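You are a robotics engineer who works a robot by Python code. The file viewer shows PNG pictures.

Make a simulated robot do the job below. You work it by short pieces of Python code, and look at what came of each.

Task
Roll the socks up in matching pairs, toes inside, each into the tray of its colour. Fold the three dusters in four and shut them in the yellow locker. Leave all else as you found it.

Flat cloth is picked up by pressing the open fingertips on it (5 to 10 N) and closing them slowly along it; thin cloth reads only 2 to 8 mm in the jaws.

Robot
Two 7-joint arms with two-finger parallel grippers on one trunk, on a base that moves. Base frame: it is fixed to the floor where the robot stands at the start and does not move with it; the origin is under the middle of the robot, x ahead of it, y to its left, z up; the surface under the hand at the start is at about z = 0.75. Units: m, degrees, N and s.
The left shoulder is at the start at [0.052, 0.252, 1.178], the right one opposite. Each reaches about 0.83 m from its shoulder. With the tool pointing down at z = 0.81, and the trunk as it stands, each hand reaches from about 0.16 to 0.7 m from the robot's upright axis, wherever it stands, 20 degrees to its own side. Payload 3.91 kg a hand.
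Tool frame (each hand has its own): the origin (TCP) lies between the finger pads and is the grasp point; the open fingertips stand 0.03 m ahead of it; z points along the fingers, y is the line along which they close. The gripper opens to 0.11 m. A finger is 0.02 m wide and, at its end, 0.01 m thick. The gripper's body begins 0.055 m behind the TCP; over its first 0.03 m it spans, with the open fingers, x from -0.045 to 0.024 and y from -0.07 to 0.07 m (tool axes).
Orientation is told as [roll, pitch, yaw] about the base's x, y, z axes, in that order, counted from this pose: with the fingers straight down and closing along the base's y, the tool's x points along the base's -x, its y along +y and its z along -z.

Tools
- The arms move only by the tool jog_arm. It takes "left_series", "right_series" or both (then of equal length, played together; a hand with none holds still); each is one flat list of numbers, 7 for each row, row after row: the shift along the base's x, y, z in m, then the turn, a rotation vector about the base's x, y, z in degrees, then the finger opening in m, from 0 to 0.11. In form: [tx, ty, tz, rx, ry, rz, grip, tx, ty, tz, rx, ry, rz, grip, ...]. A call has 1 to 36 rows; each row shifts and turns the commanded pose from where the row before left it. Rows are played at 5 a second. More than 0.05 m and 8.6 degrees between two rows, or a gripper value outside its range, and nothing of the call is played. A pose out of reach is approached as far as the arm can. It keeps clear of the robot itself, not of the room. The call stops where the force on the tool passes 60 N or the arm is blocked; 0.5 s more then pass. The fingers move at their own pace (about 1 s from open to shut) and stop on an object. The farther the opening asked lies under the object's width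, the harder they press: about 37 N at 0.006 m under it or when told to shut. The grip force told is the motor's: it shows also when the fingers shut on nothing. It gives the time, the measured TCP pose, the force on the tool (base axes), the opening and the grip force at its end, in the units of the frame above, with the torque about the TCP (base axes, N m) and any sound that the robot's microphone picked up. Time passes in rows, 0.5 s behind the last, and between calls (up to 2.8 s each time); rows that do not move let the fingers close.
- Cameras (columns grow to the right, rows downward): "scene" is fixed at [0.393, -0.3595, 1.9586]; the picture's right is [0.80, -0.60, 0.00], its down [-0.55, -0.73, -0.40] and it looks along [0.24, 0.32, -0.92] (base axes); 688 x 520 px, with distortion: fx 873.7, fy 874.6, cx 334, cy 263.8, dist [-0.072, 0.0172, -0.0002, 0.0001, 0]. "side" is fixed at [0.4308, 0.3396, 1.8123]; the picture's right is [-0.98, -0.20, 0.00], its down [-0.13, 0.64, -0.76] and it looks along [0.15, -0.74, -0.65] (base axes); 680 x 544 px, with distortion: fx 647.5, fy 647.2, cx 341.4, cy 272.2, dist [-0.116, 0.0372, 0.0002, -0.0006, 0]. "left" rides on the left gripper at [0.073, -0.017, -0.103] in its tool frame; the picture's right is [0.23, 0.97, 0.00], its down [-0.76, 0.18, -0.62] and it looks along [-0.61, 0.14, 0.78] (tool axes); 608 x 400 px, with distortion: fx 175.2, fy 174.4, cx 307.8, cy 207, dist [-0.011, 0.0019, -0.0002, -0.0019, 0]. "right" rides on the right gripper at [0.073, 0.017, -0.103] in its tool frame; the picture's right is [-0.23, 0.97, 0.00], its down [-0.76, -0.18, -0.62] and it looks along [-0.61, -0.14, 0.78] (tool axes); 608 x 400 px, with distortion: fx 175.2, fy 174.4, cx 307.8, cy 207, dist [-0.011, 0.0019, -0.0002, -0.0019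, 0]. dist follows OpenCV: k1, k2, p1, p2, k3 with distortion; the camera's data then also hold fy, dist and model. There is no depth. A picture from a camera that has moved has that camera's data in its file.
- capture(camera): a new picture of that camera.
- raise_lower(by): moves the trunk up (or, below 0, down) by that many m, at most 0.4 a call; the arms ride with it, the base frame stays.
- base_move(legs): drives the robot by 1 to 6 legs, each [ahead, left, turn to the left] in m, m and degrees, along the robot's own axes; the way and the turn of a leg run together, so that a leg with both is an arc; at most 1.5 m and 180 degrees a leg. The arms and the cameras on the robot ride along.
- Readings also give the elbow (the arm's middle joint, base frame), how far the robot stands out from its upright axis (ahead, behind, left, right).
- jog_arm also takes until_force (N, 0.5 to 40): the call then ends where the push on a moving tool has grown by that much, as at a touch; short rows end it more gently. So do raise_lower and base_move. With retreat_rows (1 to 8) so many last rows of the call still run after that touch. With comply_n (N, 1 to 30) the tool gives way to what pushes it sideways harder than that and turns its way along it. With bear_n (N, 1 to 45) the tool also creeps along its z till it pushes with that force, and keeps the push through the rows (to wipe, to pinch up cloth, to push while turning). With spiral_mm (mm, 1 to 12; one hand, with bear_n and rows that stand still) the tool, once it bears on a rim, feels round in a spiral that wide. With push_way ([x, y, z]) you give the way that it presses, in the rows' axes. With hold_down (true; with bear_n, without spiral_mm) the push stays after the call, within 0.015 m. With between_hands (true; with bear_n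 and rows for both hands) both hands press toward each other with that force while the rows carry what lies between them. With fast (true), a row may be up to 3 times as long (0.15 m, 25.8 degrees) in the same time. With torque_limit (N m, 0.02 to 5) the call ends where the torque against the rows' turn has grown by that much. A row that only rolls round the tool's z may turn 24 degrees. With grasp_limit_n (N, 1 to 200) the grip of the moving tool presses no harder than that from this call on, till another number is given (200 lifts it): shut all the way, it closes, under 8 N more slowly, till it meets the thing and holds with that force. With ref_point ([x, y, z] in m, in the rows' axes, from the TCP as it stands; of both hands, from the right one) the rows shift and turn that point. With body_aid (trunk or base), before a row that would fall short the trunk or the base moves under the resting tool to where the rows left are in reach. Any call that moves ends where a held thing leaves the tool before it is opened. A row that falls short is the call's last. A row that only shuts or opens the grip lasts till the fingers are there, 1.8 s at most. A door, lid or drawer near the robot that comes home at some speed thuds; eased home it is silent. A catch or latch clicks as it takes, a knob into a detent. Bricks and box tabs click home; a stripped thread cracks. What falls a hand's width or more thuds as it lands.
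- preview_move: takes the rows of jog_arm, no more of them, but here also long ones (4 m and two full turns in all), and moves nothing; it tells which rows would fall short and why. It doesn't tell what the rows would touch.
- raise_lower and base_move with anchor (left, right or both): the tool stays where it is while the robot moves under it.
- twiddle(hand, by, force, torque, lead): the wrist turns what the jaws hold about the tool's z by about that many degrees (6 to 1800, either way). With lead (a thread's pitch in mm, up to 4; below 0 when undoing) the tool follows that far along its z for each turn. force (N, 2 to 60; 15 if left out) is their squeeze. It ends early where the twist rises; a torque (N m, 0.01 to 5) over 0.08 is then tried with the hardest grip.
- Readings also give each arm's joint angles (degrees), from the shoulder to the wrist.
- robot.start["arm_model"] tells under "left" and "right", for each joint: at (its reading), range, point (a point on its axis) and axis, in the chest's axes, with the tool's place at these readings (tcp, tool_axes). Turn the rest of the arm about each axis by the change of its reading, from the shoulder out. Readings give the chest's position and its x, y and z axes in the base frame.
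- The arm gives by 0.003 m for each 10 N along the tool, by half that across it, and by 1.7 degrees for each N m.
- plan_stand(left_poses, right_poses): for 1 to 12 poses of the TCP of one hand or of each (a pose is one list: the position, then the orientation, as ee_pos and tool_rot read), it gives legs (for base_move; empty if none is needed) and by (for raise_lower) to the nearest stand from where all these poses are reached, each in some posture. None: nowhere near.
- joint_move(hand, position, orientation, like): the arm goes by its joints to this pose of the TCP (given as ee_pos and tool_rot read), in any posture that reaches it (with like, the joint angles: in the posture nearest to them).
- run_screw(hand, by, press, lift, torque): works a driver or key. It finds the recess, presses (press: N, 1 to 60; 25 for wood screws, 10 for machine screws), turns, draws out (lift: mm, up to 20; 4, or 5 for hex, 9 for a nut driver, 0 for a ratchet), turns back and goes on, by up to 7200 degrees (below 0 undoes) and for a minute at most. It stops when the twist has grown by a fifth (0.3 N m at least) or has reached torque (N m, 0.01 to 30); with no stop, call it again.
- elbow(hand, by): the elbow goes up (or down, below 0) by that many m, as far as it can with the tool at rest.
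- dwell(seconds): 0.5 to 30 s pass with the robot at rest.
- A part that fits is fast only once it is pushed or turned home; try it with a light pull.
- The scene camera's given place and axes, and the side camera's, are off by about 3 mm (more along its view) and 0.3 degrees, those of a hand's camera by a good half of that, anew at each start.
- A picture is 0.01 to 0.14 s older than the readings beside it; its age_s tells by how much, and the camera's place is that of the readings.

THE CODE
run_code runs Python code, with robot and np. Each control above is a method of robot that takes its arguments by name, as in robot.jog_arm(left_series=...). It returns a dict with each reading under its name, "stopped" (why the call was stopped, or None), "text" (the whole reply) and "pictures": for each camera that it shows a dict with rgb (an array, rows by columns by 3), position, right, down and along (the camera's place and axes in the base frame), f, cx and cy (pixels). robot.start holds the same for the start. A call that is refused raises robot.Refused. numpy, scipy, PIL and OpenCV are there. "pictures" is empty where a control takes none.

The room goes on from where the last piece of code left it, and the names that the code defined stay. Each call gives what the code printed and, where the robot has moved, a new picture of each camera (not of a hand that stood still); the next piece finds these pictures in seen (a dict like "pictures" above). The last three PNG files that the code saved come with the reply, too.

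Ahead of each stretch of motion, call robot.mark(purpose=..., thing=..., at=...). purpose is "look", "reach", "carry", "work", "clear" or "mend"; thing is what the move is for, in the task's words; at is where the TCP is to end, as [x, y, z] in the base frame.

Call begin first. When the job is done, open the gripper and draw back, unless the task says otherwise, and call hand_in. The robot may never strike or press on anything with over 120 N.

Request:
begin()

```text
The code runs in /workdir/runs/start0.
time: 0.0
left_ee_pos: [0.427, 0.0774, 1.3199]
left_tool_rot: [-0.1, 0.0, 0.3]
left_contact_force: [0.0, 0.0, 0.0]
left_ft_torque: [0.0, 0.0, 0.0]
left_finger_gap: 0.11
left_finger_force: 0.0
left_joint angles: [157.7, 18.7, -95.7, 79.7, -48.7, 105.8, -114.9]
left_elbow: [0.283, 0.3309, 1.407]
right_ee_pos: [0.3734, -0.3471, 1.2897]
right_tool_rot: [0.6, -0.1, -0.1]
right_contact_force: [0.0, 0.0, 0.0]
right_ft_torque: [0.0, 0.0, 0.0]
right_finger_gap: 0.11
right_finger_force: 0.0
right_joint angles: [10.4, 128.0, 42.0, 101.7, 133.4, -102.8, 35.6]
right_elbow: [0.12, -0.502, 1.389]
trunk travel left (down, up): [-0.437, 0.077]
robot x, y, heading: [0.0001, 0.0012, -0.2]
stands out: [0.48, 0.28, 0.4, 0.58]
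chest position: [0.0339, -0.0001, 1.1856]
chest axes: [[0.9242, 0.0, -0.3819], [0.0, 1.0, 0.0], [0.3819, 0.0, 0.9242]]
at 0 s; pictures: scene, right, left, side
```

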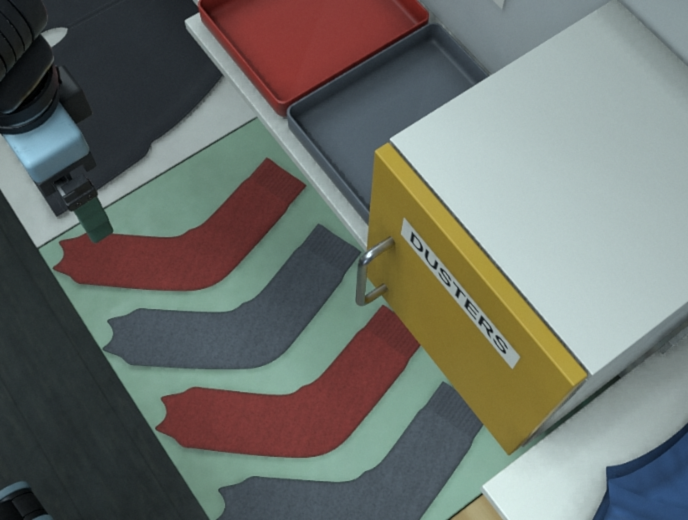

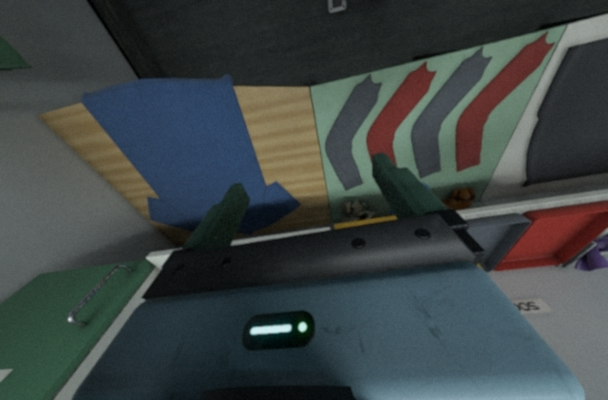

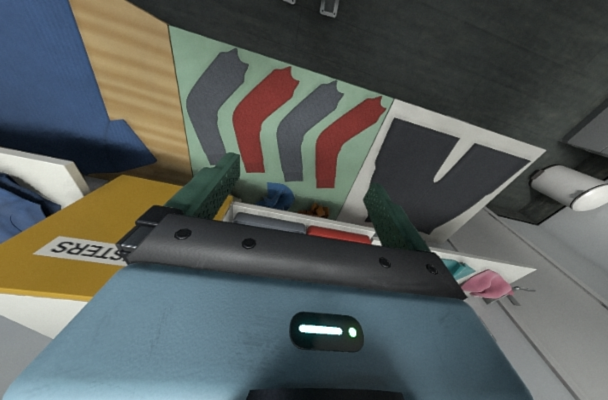

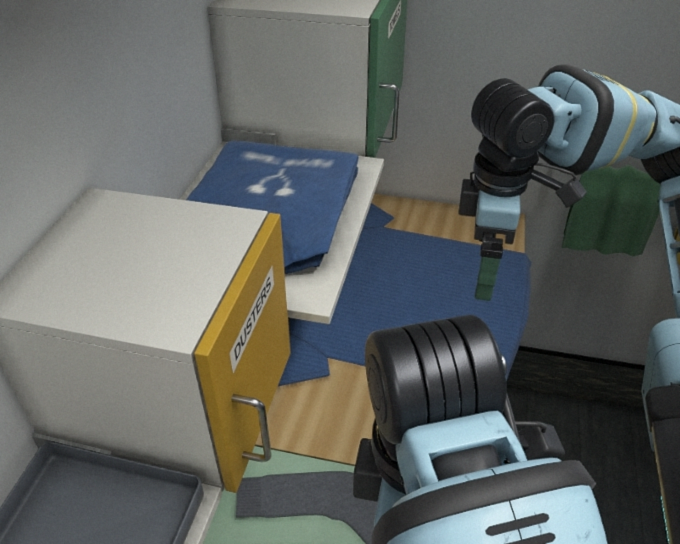

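```python
import numpy as np, cv2, os
from PIL import Image
S=robot.start
print(S.keys())
print(S['text'] if 'text' in S else '')
for k,v in S['pictures'].items():
    print(k,{a:(b if a!='rgb' else b.shape) for a,b in v.items()})
print(S['arm_model'])
def save(p,name,scale=2,crop=None,rot=0):
    im=p['rgb'] if isinstance(p,dict) else p
    if crop is not None:
        im=im[crop[1]:crop[3],crop[0]:crop[2]]
    im=cv2.resize(np.ascontiguousarray(im),None,fx=scale,fy=scale,interpolation=cv2.INTER_CUBIC)
    if rot: im=np.rot90(im,rot)
    Image.fromarray(np.ascontiguousarray(im)).save(name)
save(S['pictures']['left'],'l.png',2.5)
save(S['pictures']['right'],'r.png',2.5)
save(S['pictures']['side'],'s.png',2)
```

```text
dict_keys(['stopped', 'text', 'time', 'left_ee_pos', 'left_tool_rot', 'left_contact_force', 'left_ft_torque', 'left_finger_gap', 'left_finger_force', 'left_joint angles', 'left_elbow', 'right_ee_pos', 'right_tool_rot', 'right_contact_force', 'right_ft_torque', 'right_finger_gap', 'right_finger_force', 'right_joint angles', 'right_elbow', 'trunk travel left (down, up)', 'robot x, y, heading', 'stands out', 'chest position', 'chest axes', 'pictures', 'arm_model'])
time: 0.0
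left_ee_pos: [0.427, 0.0774, 1.3199]
left_tool_rot: [-0.1, 0.0, 0.3]
left_contact_force: [0.0, 0.0, 0.0]
left_ft_torque: [0.0, 0.0, 0.0]
left_finger_gap: 0.11
left_finger_force: 0.0
left_joint angles: [157.7, 18.7, -95.7, 79.7, -48.7, 105.8, -114.9]
left_elbow: [0.283, 0.3309, 1.407]
right_ee_pos: [0.3734, -0.3471, 1.2897]
right_tool_rot: [0.6, -0.1, -0.1]
right_contact_force: [0.0, 0.0, 0.0]
right_ft_torque: [0.0, 0.0, 0.0]
right_finger_gap: 0.11
right_finger_force: 0.0
right_joint angles: [10.4, 128.0, 42.0, 101.7, 133.4, -102.8, 35.6]
right_elbow: [0.12, -0.502, 1.389]
trunk travel left (down, up): [-0.437, 0.077]
robot x, y, heading: [0.0001, 0.0012, -0.2]
stands out: [0.48, 0.28, 0.4, 0.58]
chest position: [0.0339, -0.0001, 1.1856]
chest axes: [[0.9242, 0.0, -0.3819], [0.0, 1.0, 0.0], [0.3819, 0.0, 0.9242]]
scene {'position': array([ 0.393 , -0.3595,  1.9586]), 'right': array([ 0.8004, -0.5994,  0.    ]), 'down': array([-0.549 , -0.7331, -0.4014]), 'along': array([ 0.2406,  0.3213, -0.9159]), 'f': 873.7, 'cx': 334.0, 'cy': 263.8, 'fy': 874.6, 'dist': array([-0.072 ,  0.0172, -0.0002,  0.0001,  0.    ]), 'model': 'radial', 'age_s': 0.079, 'rgb': (520, 688, 3)}
right {'position': array([ 0.3009, -0.3311,  1.3927]), 'right': array([0.2282, 0.9735, 0.0099]), 'down': array([ 0.761 , -0.1847,  0.6219]), 'along': array([ 0.6073, -0.1344, -0.783 ]), 'f': 175.2, 'cx': 307.8, 'cy': 207.0, 'fy': 174.4, 'dist': array([-0.011 ,  0.0019, -0.0002, -0.0019,  0.    ]), 'model': 'radial', 'age_s': 0.033, 'rgb': (400, 608, 3)}
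left {'position': array([0.3543, 0.0602, 1.4233]), 'right': array([-0.233 ,  0.9724, -0.0022]), 'down': array([0.7611, 0.1838, 0.6219]), 'along': array([ 0.6053,  0.1432, -0.783 ]), 'f': 175.2, 'cx': 307.8, 'cy': 207.0, 'fy': 174.4, 'dist': array([-0.011 ,  0.0019, -0.0002, -0.0019,  0.    ]), 'model': 'radial', 'age_s': 0.034, 'rgb': (400, 608, 3)}
side {'position': array([0.4308, 0.3396, 1.8123]), 'right': array([-0.9803, -0.1976,  0.    ]), 'down': array([-0.129 ,  0.64  , -0.7575]), 'along': array([ 0.1497, -0.7426, -0.6529]), 'f': 647.5, 'cx': 341.4, 'cy': 272.2, 'fy': 647.2, 'dist': array([-0.116 ,  0.0372,  0.0002, -0.0006,  0.    ]), 'model': 'radial', 'age_s': 0.094, 'rgb': (544, 680, 3)}
{'left': {'at': [157.72, 18.71, -95.68, 79.73, -48.71, 105.8, -114.89], 'range': [[-66.0, 170.0], [-23.0, 147.0], [-147.0, 147.0], [2.0, 144.0], [-164.0, 164.0], [-115.0, 115.0], [-172.0, 172.0]], 'point': [[0.02, 0.182, 0.0], [0.02, 0.252, 0.0], [0.0559, 0.284, 0.0875], [0.1459, 0.3305, 0.2994], [0.1822, 0.2595, 0.3642], [0.2393, 0.0777, 0.4498], [0.2603, 0.0775, 0.399]], 'axis': [[0.0, -1.0, 0.0], [-0.9253, 0.0, 0.3791], [-0.3591, -0.3208, -0.8764], [0.9087, 0.0938, -0.4067], [-0.2732, 0.8702, -0.4099], [0.8367, 0.4253, 0.3451], [-0.3823, 0.0024, 0.924]], 'slides': [False, False, False, False, False, False, False], 'tcp': [0.3119, 0.0772, 0.2743], 'tool_axes': [[-0.924, -0.0048, -0.3823], [-0.0035, 1.0, -0.0041], [0.3823, -0.0024, -0.924]]}, 'right': {'at': [10.38, 128.04, 41.97, 101.75, 133.36, -102.83, 35.61], 'range': [[-66.0, 170.0], [-23.0, 147.0], [-147.0, 147.0], [2.0, 144.0], [-164.0, 164.0], [-115.0, 115.0], [-172.0, 172.0]], 'point': [[0.02, -0.182, 0.0], [0.02, -0.252, 0.0], [0.0089, -0.3306, 0.0605], [0.0021, -0.5018, 0.2213], [0.0662, -0.467, 0.2937], [0.2011, -0.3492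, 0.4013], [0.2222, -0.3486, 0.3505]], 'axis': [[0.0, -1.0, 0.0], [-0.9836, 0.0, -0.1803], [-0.1111, -0.7876, 0.6061], [-0.7633, 0.4581, 0.4555], [0.6457, 0.5638, 0.515], [0.5392, -0.8142, 0.2153], [0.3839, 0.0101, -0.9233]], 'slides': [False, False, False, False, False, False, False], 'tcp': [0.2741, -0.3473, 0.2258], 'tool_axes': [[-0.9234, 0.0021, -0.3839], [-0.002, 0.9999, 0.0101], [0.3839, 0.0101, -0.9233]]}}
at 0 s; pictures: l.png, r.png, s.png
```

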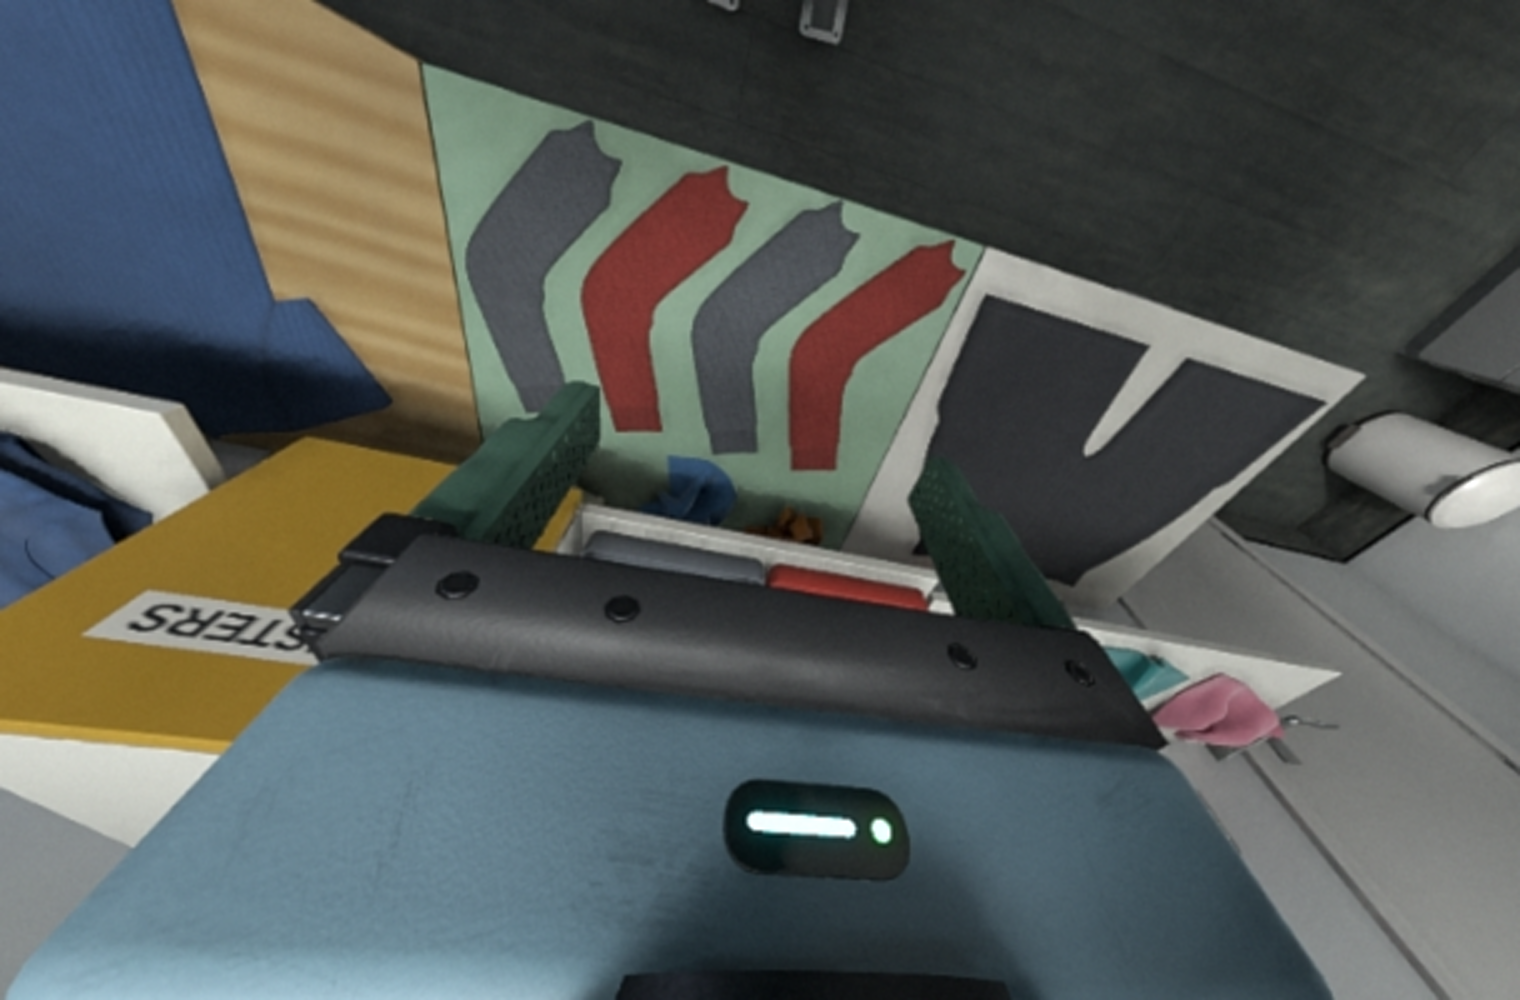

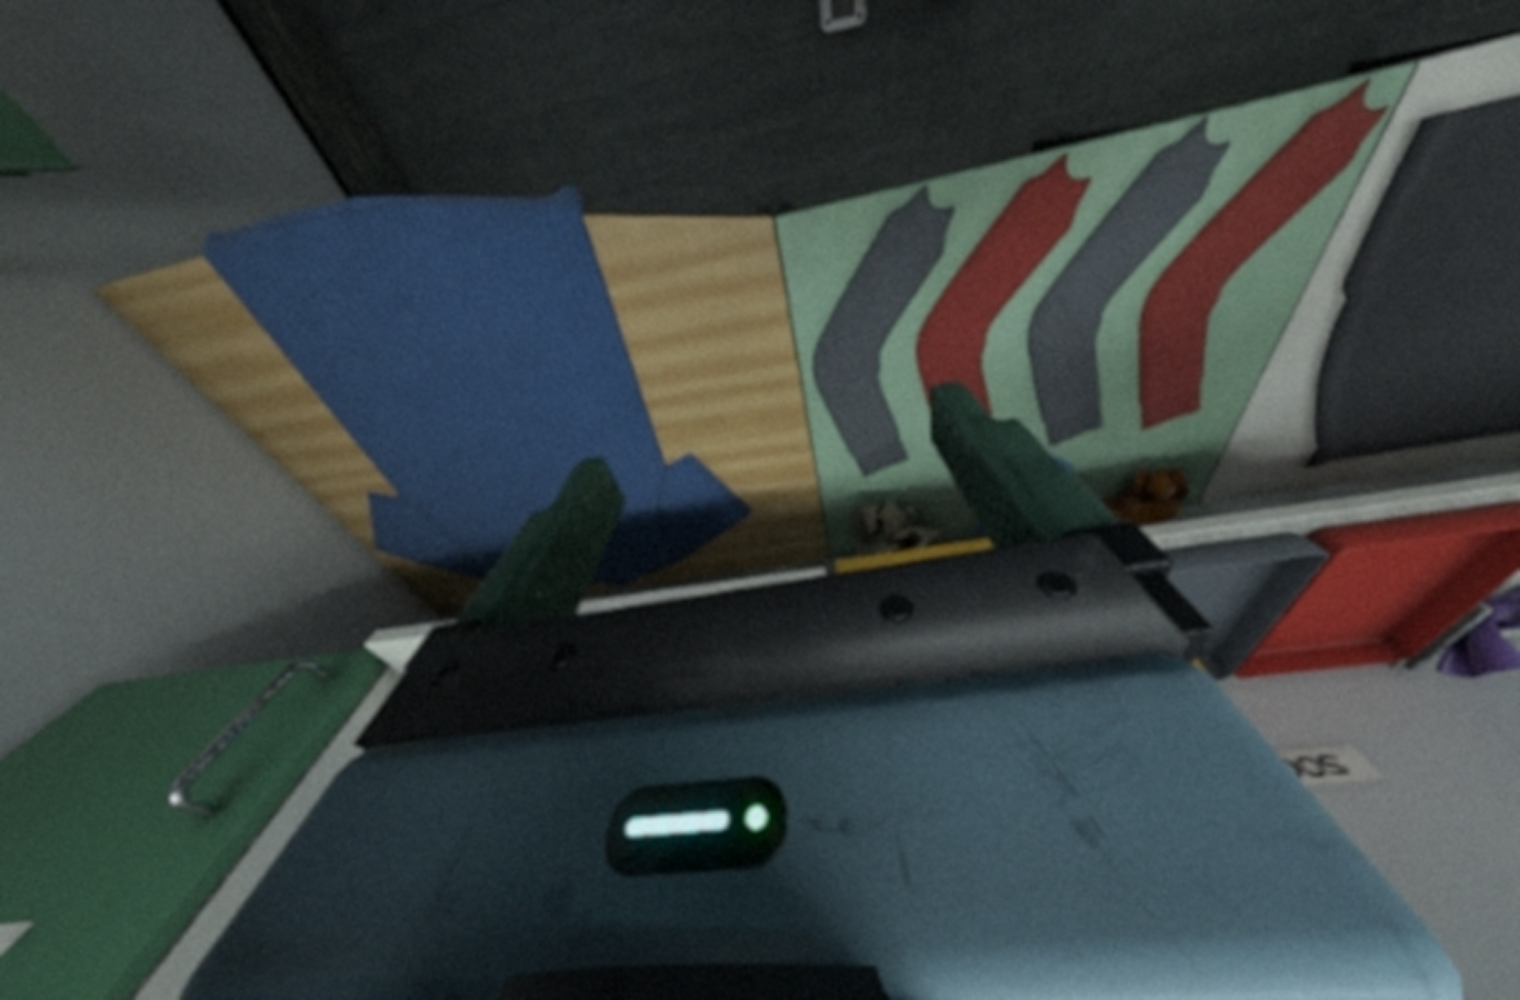

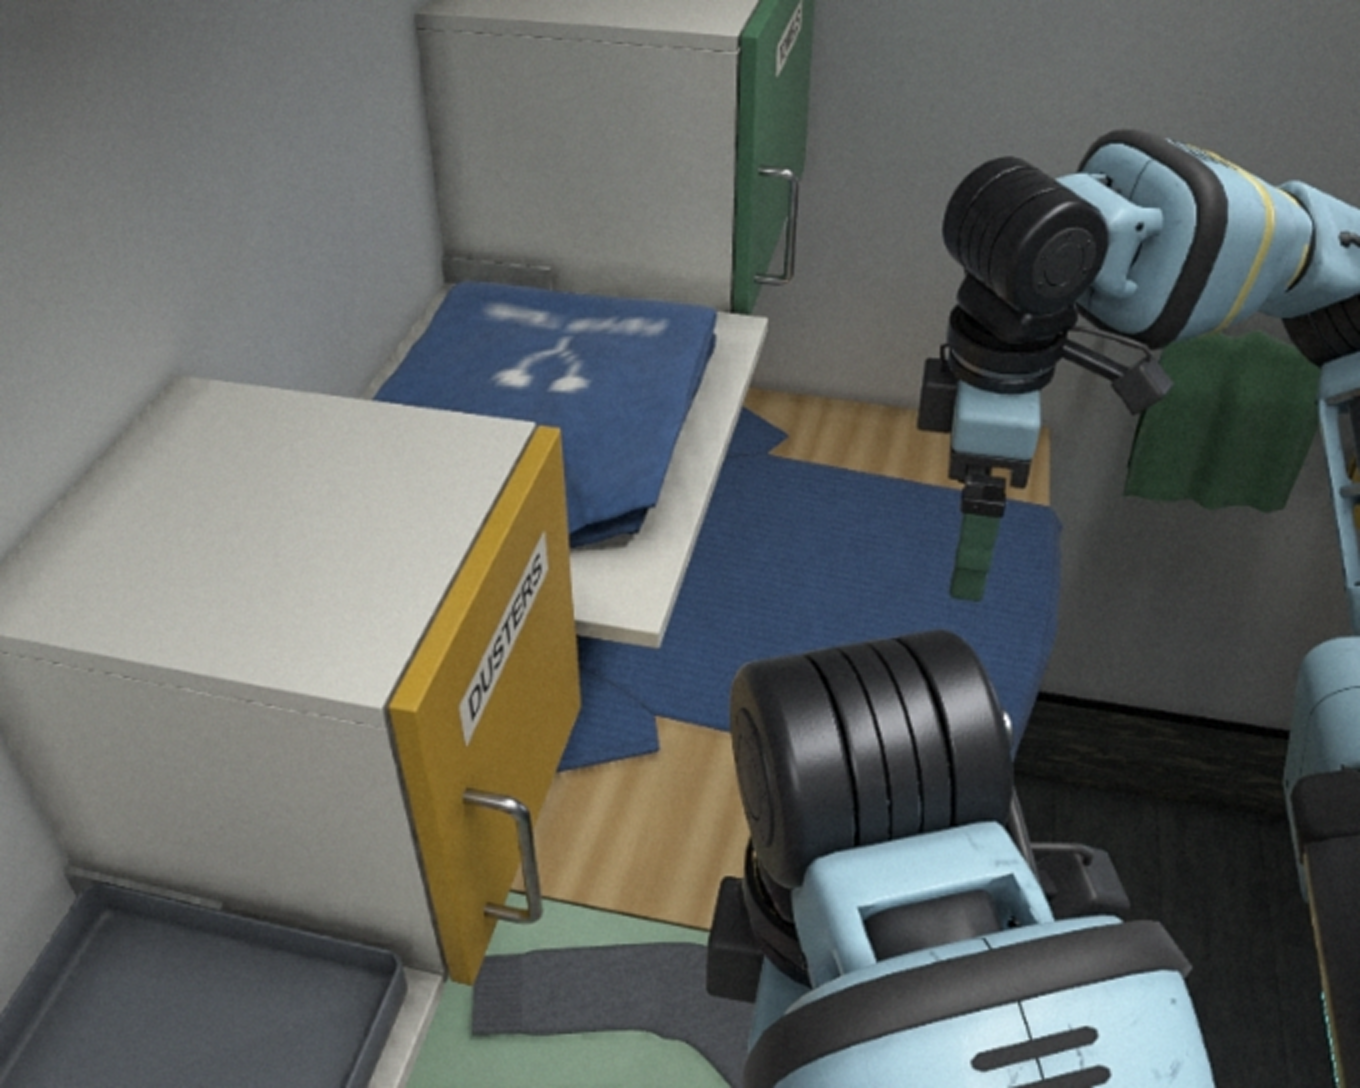

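```python
def camK(p):
    return np.array([[p['f'],0,p['cx']],[0,p.get('fy',p['f']),p['cy']],[0,0,1.]]), np.array(p.get('dist',np.zeros(5)),float)
def camR(p):
    return np.array([p['right'],p['down'],p['along']],float)
def ray(p,uv):
    K,D=camK(p)
    n=cv2.undistortPointsIter(np.array(uv,float).reshape(-1,1,2),K,D,None,None,(3,50,1e-9)).reshape(-1,2)
    d=np.c_[n,np.ones(len(n))]@camR(p)
    d/=np.linalg.norm(d,axis=1,keepdims=True)
    return d[0] if np.ndim(uv)==1 else d
def onz(p,uv,z=0.75):
    d=np.atleast_2d(ray(p,uv)); o=np.array(p['position'])
    P=o+d*((z-o[2])/d[:,2])[:,None]
    return P[0] if np.ndim(uv)==1 else P
def onplane(p,uv,p0,n):
    d=np.atleast_2d(ray(p,uv)); o=np.array(p['position']); n=np.array(n,float)
    P=o+d*(((np.array(p0)-o)@n)/(d@n))[:,None]
    return P[0] if np.ndim(uv)==1 else P
def proj(p,P):
    P=np.array(P,float); Q=(P.reshape(-1,3)-p['position'])@camR(p).T
    K,D=camK(p)
    z=np.where(Q[:,2]>1e-4,Q[:,2],np.nan)
    x=Q[:,0]/z;y=Q[:,1]/z;r2=x*x+y*y
    k=1+D[0]*r2+D[1]*r2*r2+D[4]*r2**3
    xd=x*k+2*D[2]*x*y+D[3]*(r2+2*x*x); yd=y*k+D[2]*(r2+2*y*y)+2*D[3]*x*y
    uv=np.c_[K[0,0]*xd+K[0,2],K[1,1]*yd+K[1,2]]
    return uv[0] if P.ndim==1 else uv
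def tri(*obs):
    A=np.zeros((3,3));b=np.zeros(3);L=[]
    for p,uv in obs:
        d=ray(p,uv);o=np.array(p['position']);M=np.eye(3)-np.outer(d,d);A+=M;b+=M@o;L.append((M,o))
    X=np.linalg.solve(A,b)
    return X.round(4),[round(float(np.linalg.norm(M@(X-o))),4) for M,o in L]
def ortho(p,xr,yr,z=0.75,res=0.001,name=None,grid=0.05,gain=1.0):
    # picture: up = +x, left = +y
    xs=np.arange(xr[1],xr[0],-res);ys=np.arange(yr[1],yr[0],-res)
    X,Y=np.meshgrid(xs,ys,indexing='ij')
    uv=proj(p,np.c_[X.ravel(),Y.ravel(),np.full(X.size,z)])
    uv=np.nan_to_num(uv,nan=-10).astype(np.float32)
    im=cv2.remap(np.ascontiguousarray(p['rgb']),uv[:,0].reshape(X.shape),uv[:,1].reshape(X.shape),cv2.INTER_CUBIC)
    if gain!=1: im=(255*(im/255.)**(1/gain)).astype(np.uint8)
    raw=im.copy()
    if grid:
        ov=im.copy()
        for x in np.arange(np.ceil(xr[0]/grid)*grid,xr[1],grid):
            r=int(round((xr[1]-x)/res));cv2.line(ov,(0,r),(im.shape[1],r),(255,255,0),1)
        for y in np.arange(np.ceil(yr[0]/grid)*grid,yr[1],grid):
            c=int(round((yr[1]-y)/res));cv2.line(ov,(c,0),(c,im.shape[0]),(255,255,0),1)
        im=cv2.addWeighted(ov,0.3,im,0.7,0)
        for x in np.arange(np.ceil(xr[0]/grid)*grid,xr[1],grid):
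            r=int(round((xr[1]-x)/res));cv2.putText(im,'%.2f'%x,(2,r-2),0,0.4,(255,255,255),1)
        for y in np.arange(np.ceil(yr[0]/grid)*grid,yr[1],grid):
            c=int(round((yr[1]-y)/res));cv2.putText(im,'%.2f'%y,(c+2,12),0,0.4,(255,255,255),1)
    if name: Image.fromarray(im).save(name)
    return raw
P0=S['pictures']
ortho(P0['scene'],(0.15,1.05),(-0.6,0.6),name='o1.png')
ortho(P0['left'],(0.15,1.15),(-0.6,0.8),name='o2.png',gain=1.3)
ortho(P0['right'],(0.15,1.15),(-0.8,0.6),name='o3.png',gain=1.5)
```

```text
at 0 s; pictures: o1.png, o2.png, o3.png
```

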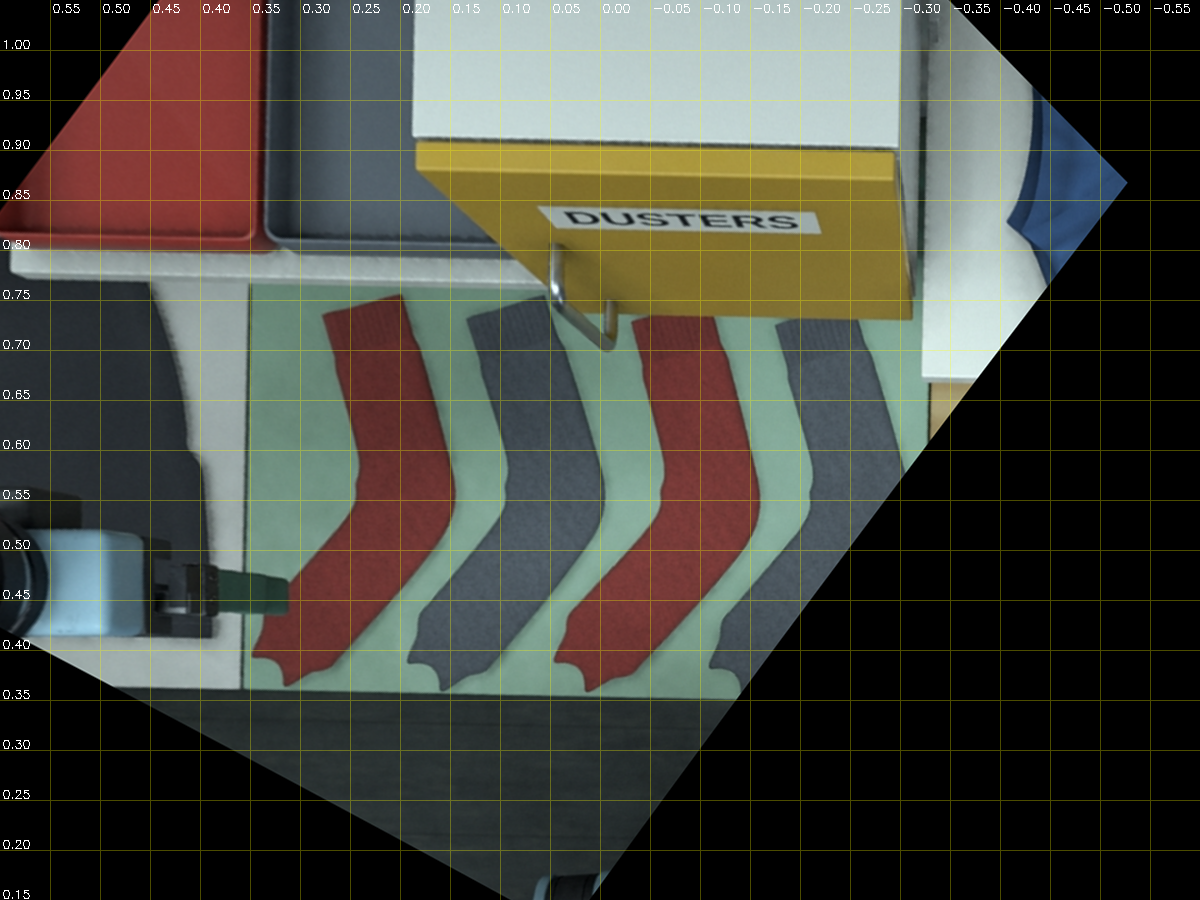

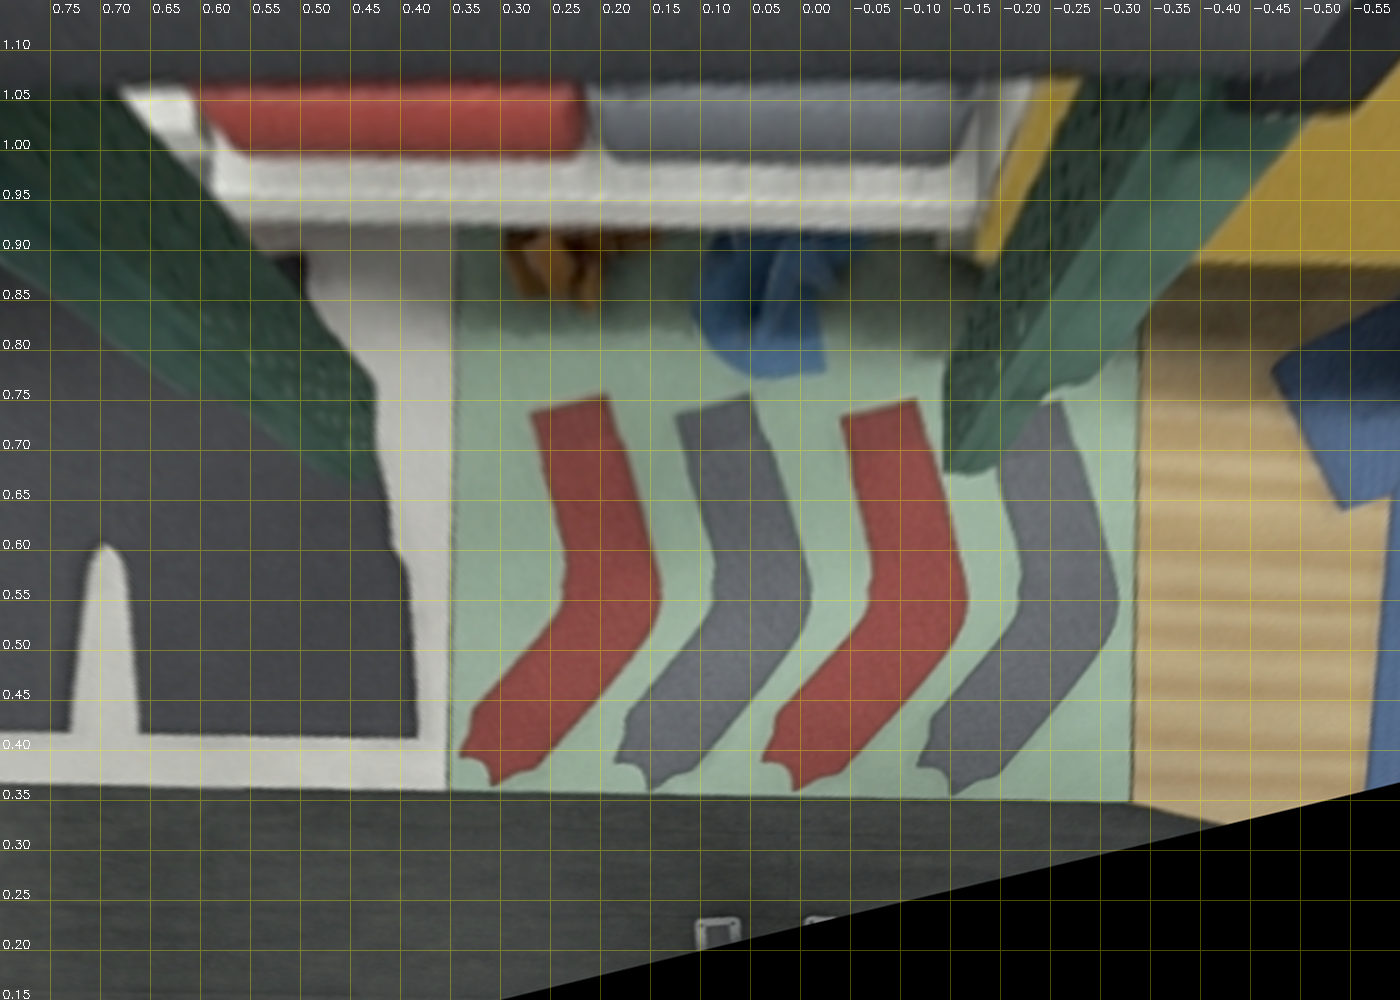

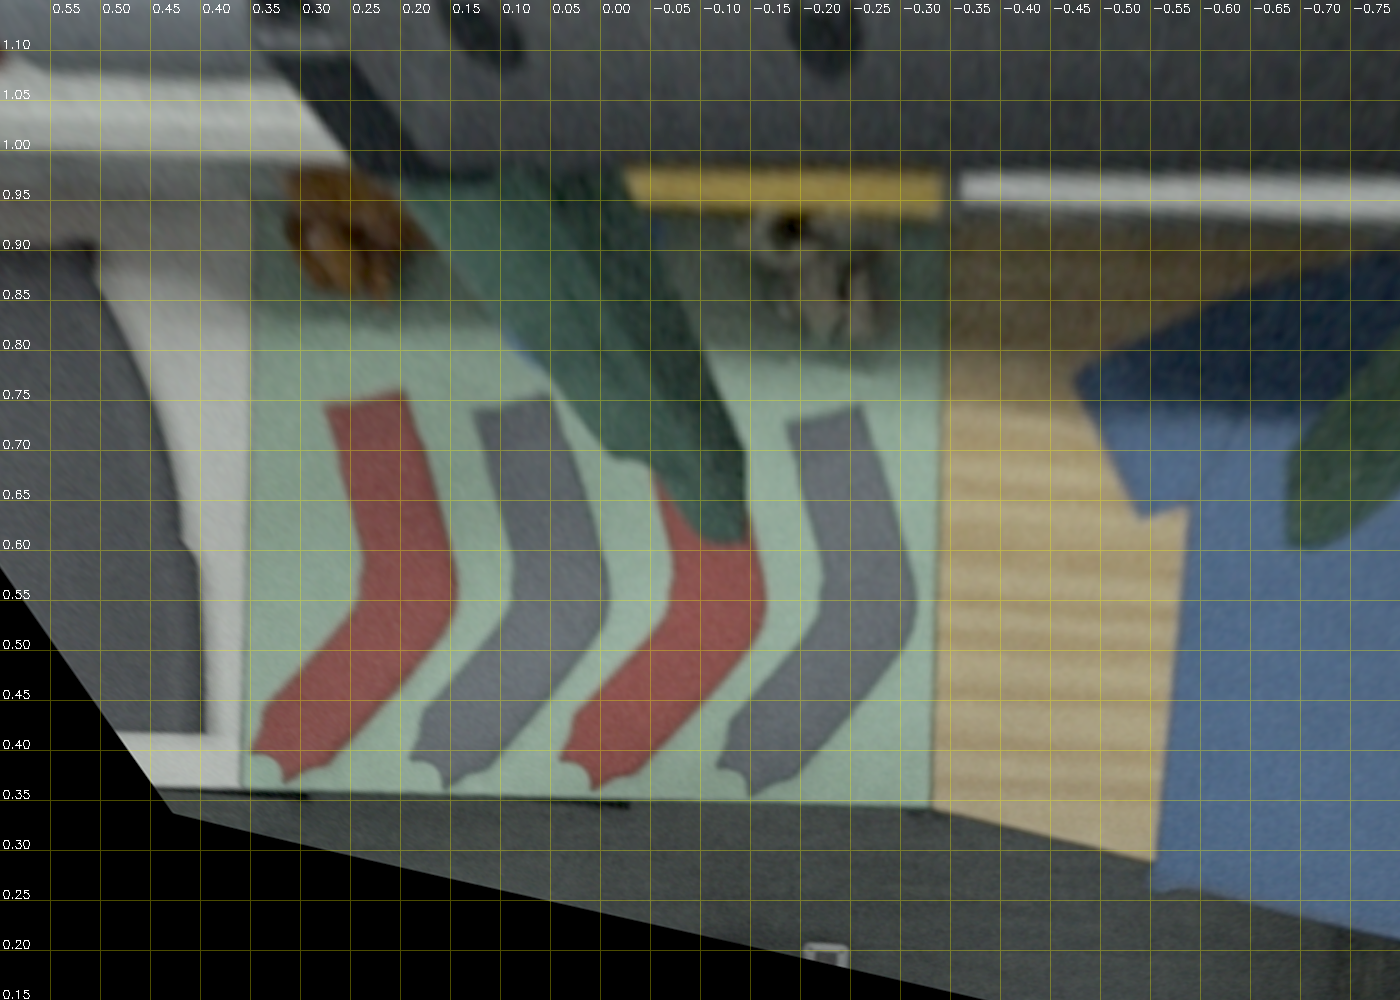

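```python
save(P0['scene'],'a.png',2)
save(P0['scene'],'b.png',6,crop=(330,130,450,330))
save(P0['side'],'c.png',5,crop=(170,330,310,510))
```

```text
at 0 s; pictures: a.png, b.png, c.png
```

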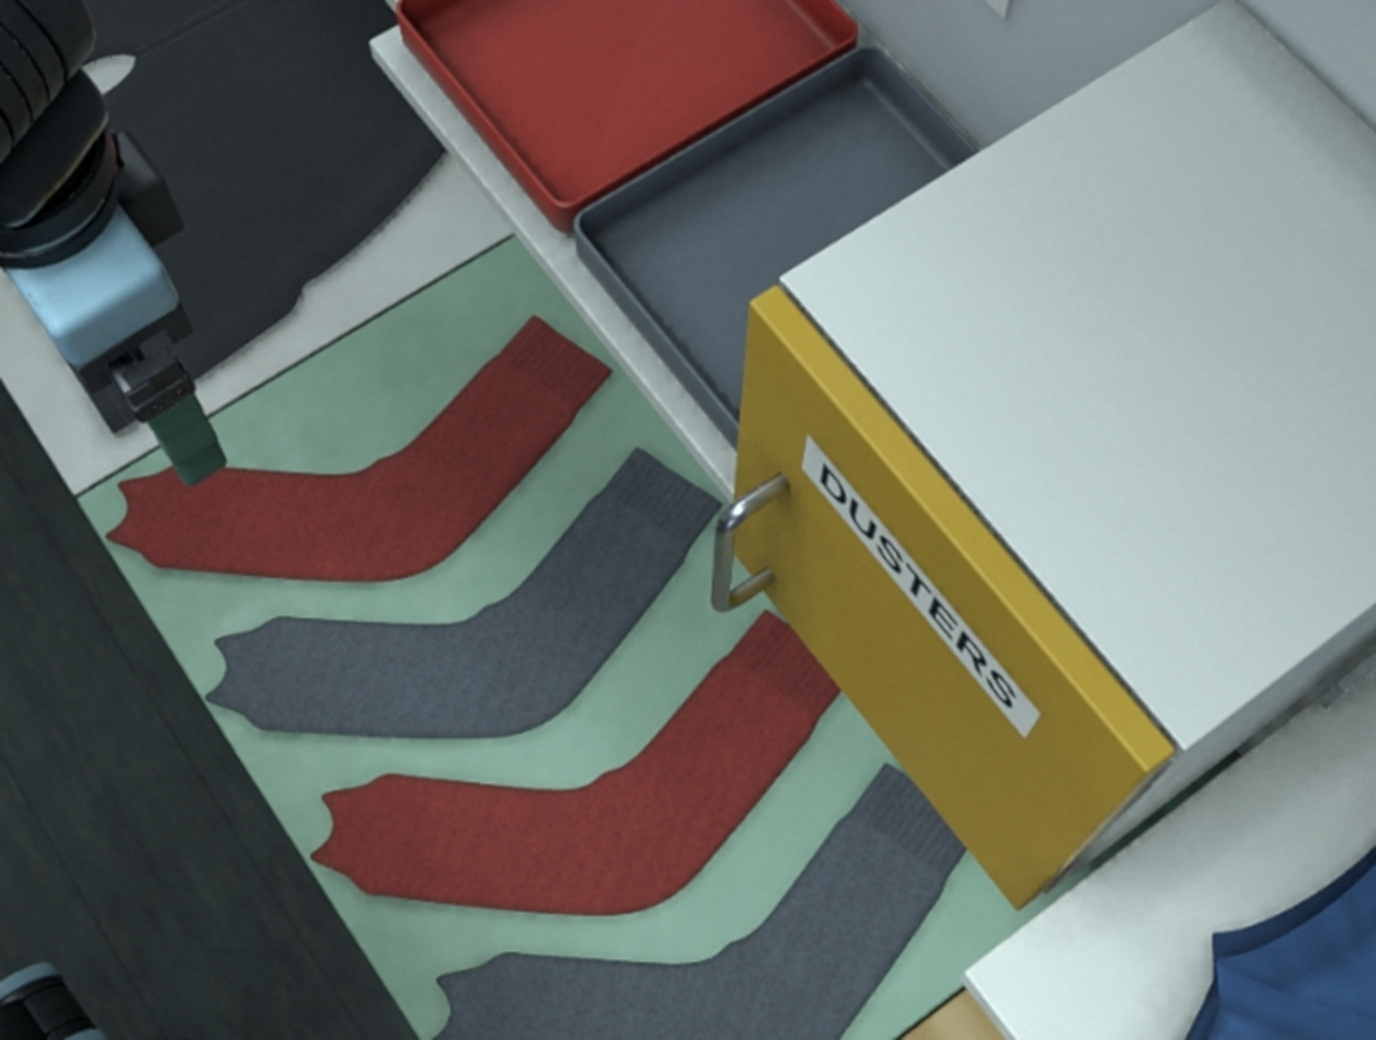

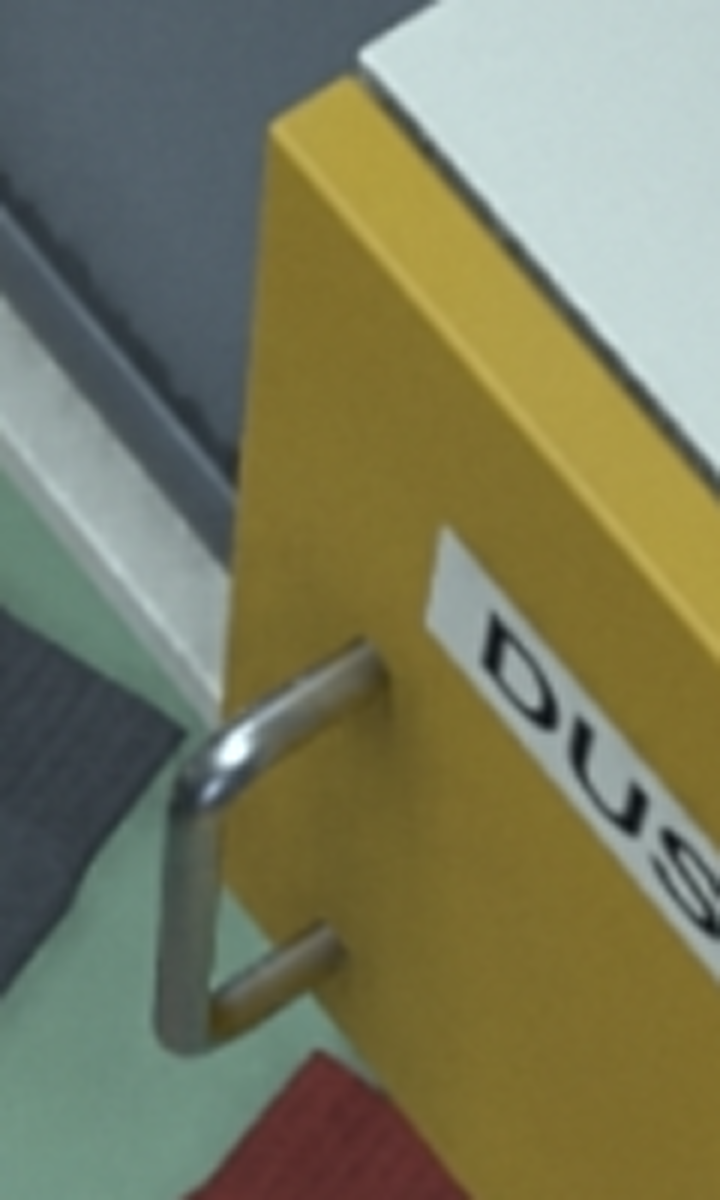

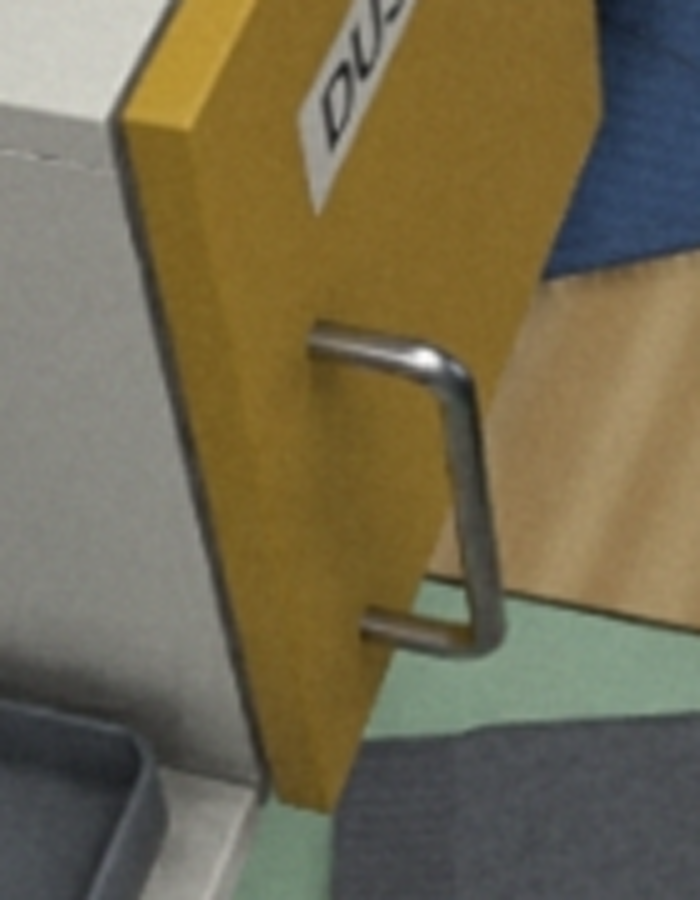

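```python
sc,sd,lf,rt=P0['scene'],P0['side'],P0['left'],P0['right']
def U(u,v,s=2,o=(0,0)): return ((u+0.5)/s-0.5+o[0],(v+0.5)/s-0.5+o[1])
B=lambda u,v:U(u,v,6,(330,130)); C=lambda u,v:U(u,v,5,(170,330))
print('door TL',tri((sc,B(271,127)),(sd,C(189,130))))
print('door TL back',tri((sc,B(350,76)),(sd,C(125,124))))
print('door TR',tri((sc,U(1143,778)),(sd,U(560,429))))
print('door BR',tri((sc,U(1019,909)),(sd,C(602,118))))
print('door BL',tri((sc,B(218,875)),(sd,C(330,812))))
print('h top foot',tri((sc,B(372,660)),(sd,C(313,340))))
print('h bot foot',tri((sc,B(330,945)),(sd,C(365,625))))
print('h top bend',tri((sc,B(198,785)),(sd,C(452,378))))
print('h bot bend',tri((sc,B(183,1030)),(sd,C(485,638))))
print('body TL back',tri((sc,U(1232,0)),(sd,U(-10,610))))
print('shelf right front corner',tri((sc,U(968,973)),(sd,U(660,634))))
# shelf
print('shelf corner side', onplane(sd,C(258,790),[0,-0.02,0],[0,1,0]))
for z in (0.98,1.0,1.02,1.04):
    print(z,'scene shelf fl',onz(sc,U(371,42),z).round(3),'front',onz(sc,U(735,485),z).round(3),'side',onz(sd,C(258,790),z).round(3),'left',onz(lf,U(581,507,2.5),z).round(3))
for z in (1.02,1.04,1.06):
    print(z,'grey FL',onz(sc,U(574,218),z).round(3),'BL',onz(sc,U(870,42),z).round(3),'red FR',onz(sc,U(563,213),z).round(3),'red FL',onz(sc,U(395,8),z).round(3),'side grey FR',onz(sd,U(402,955),z).round(3),'BR',onz(sd,U(85,882),z).round(3),'left',onz(lf,U(765,565,2.5),z).round(3))
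```

```text
door TL (array([ 0.6537, -0.07  ,  1.3146]), [0.0005, 0.0005])
door TL back (array([ 0.6681, -0.0698,  1.3136]), [0.0002, 0.0002])
door TR (array([ 0.6463, -0.325 ,  1.3142]), [0.0014, 0.0014])
door BR (array([ 0.6485, -0.3234,  1.0456]), [0.0008, 0.0008])
door BL (array([ 0.655 , -0.0716,  1.0432]), [0.0011, 0.0011])
h top foot (array([ 0.6523, -0.1064,  1.2007]), [0.0008, 0.0008])
h bot foot (array([ 0.6522, -0.1063,  1.0805]), [0.0011, 0.0011])
h top bend (array([ 0.618 , -0.1055,  1.1963]), [0.0008, 0.0008])
h bot bend (array([ 0.6189, -0.1053,  1.0867]), [0.0007, 0.0007])
body TL back (array([ 0.9185, -0.0835,  1.3277]), [0.0059, 0.0059])
shelf right front corner (array([ 0.5858, -0.3349,  1.1282]), [0.0012, 0.0012])
shelf corner side [ 0.64482862 -0.02        1.14352077]
0.98 scene shelf fl [0.706 0.407 0.98 ] front [ 0.7   -0.018  0.98 ] side [ 0.697 -0.108  0.98 ] left [ 0.736 -0.096  0.98 ]
1.0 scene shelf fl [0.7   0.391 1.   ] front [ 0.694 -0.025  1.   ] side [ 0.691 -0.097  1.   ] left [ 0.718 -0.089  1.   ]
1.02 scene shelf fl [0.693 0.376 1.02 ] front [ 0.688 -0.032  1.02 ] side [ 0.684 -0.086  1.02 ] left [ 0.701 -0.082  1.02 ]
1.04 scene shelf fl [0.687 0.36  1.04 ] front [ 0.682 -0.039  1.04 ] side [ 0.678 -0.076  1.04 ] left [ 0.684 -0.075  1.04 ]
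1.02 grey FL [0.721 0.178 1.02 ] BL [0.962 0.174 1.02 ] red FR [0.717 0.186 1.02 ] red FL [0.722 0.39  1.02 ] side grey FR [ 0.718 -0.096  1.02 ] BR [ 0.969 -0.101  1.02 ] left [0.743 0.145 1.02 ]
1.04 grey FL [0.714 0.167 1.04 ] BL [0.95  0.163 1.04 ] red FR [0.71  0.174 1.04 ] red FL [0.715 0.374 1.04 ] side grey FR [ 0.71  -0.085  1.04 ] BR [ 0.956 -0.09   1.04 ] left [0.723 0.141 1.04 ]
1.06 grey FL [0.707 0.156 1.06 ] BL [0.938 0.151 1.06 ] red FR [0.703 0.163 1.06 ] red FL [0.708 0.358 1.06 ] side grey FR [ 0.703 -0.074  1.06 ] BR [ 0.942 -0.079  1.06 ] left [0.704 0.137 1.06 ]
at 0 s; pictures: none, as the robot has not moved
```

```python
import time
from scipy.spatial.transform import Rotation as Rot
R0=np.diag([-1.,1.,-1.])
def rpy2R(r): return Rot.from_euler('xyz',r,degrees=True).as_matrix()@R0
def R2rpy(R): return Rot.from_matrix(R@R0.T).as_euler('xyz',degrees=True)
AM=S['arm_model']
def fk(hand,q,st):
    m=AM[hand];Cp=np.array(st['chest position']);Ca=np.array(st['chest axes']).T
    R=np.eye(3);t=np.zeros(3);pts=[];axs=[]
    for i in range(7):
        p=np.array(m['point'][i]);a=np.array(m['axis'][i]);a=a/np.linalg.norm(a)
        pts.append(Cp+Ca@(R@p+t));axs.append(Ca@R@a)
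        Ri=Rot.from_rotvec(a*np.radians(q[i]-m['at'][i])).as_matrix()
        t=R@(p-Ri@p)+t;R=R@Ri
    tcp=Cp+Ca@(R@np.array(m['tcp'])+t)
    Rt=Ca@R@np.array(m['tool_axes']).T
    return tcp,Rt,np.array(pts),np.array(axs)
for h in('left','right'):
    t,R,pts,axs=fk(h,S[h+'_joint angles'],S);print(t.round(4),R2rpy(R).round(1));print(pts.round(3))
save(sc,'a.png',8,crop=(90,290,230,450))
save(lf,'b.png',8,crop=(230,165,360,230))
save(rt,'c.png',8,crop=(320,170,500,240))
print(robot.plan_stand(left_poses=[[0.39,0.32,0.78,0,0,0],[0.39,0.01,0.78,0,0,0]],right_poses=[[0.72,0.235,0.78,0,-40,0],[0.72,-0.07,0.78,0,-40,0]]))
print(robot.plan_stand(right_poses=[[0.39,0.17,0.78,0,0,0],[0.39,-0.14,0.78,0,0,0]],left_poses=[[0.72,0.235,0.78,0,-40,0],[0.72,-0.07,0.78,0,-40,0]]))
```

```text
[0.4271 0.0771 1.3199] [-0.1  0.   0.3]
[[0.052 0.182 1.178]
 [0.052 0.252 1.178]
 [0.119 0.284 1.245]
 [0.283 0.33  1.407]
 [0.342 0.259 1.453]
 [0.427 0.078 1.51 ]
 [0.427 0.077 1.455]]
[ 0.3735 -0.3474  1.29  ] [ 0.7 -0.2 -0.1]
[[ 0.052 -0.182  1.178]
 [ 0.052 -0.252  1.178]
 [ 0.065 -0.331  1.238]
 [ 0.12  -0.502  1.389]
 [ 0.207 -0.467  1.432]
 [ 0.373 -0.35   1.48 ]
 [ 0.373 -0.349  1.425]]
{'stopped': None, 'text': 'legs: [[0.15, 0.075, 0.0], [0.0, 0.0, 15.0]]\nby: -0.1', 'legs': [[0.15, 0.075, 0.0], [0.0, 0.0, 15.0]], 'by': -0.1, 'pictures': {}}
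{'stopped': None, 'text': 'legs: [[0.15, 0.075, 0.0], [0.0, 0.0, -15.0]]\nby: -0.1', 'legs': [[0.15, 0.075, 0.0], [0.0, 0.0, -15.0]], 'by': -0.1, 'pictures': {}}
at 0 s; pictures: scene, side, a.png, b.png, c.png
```

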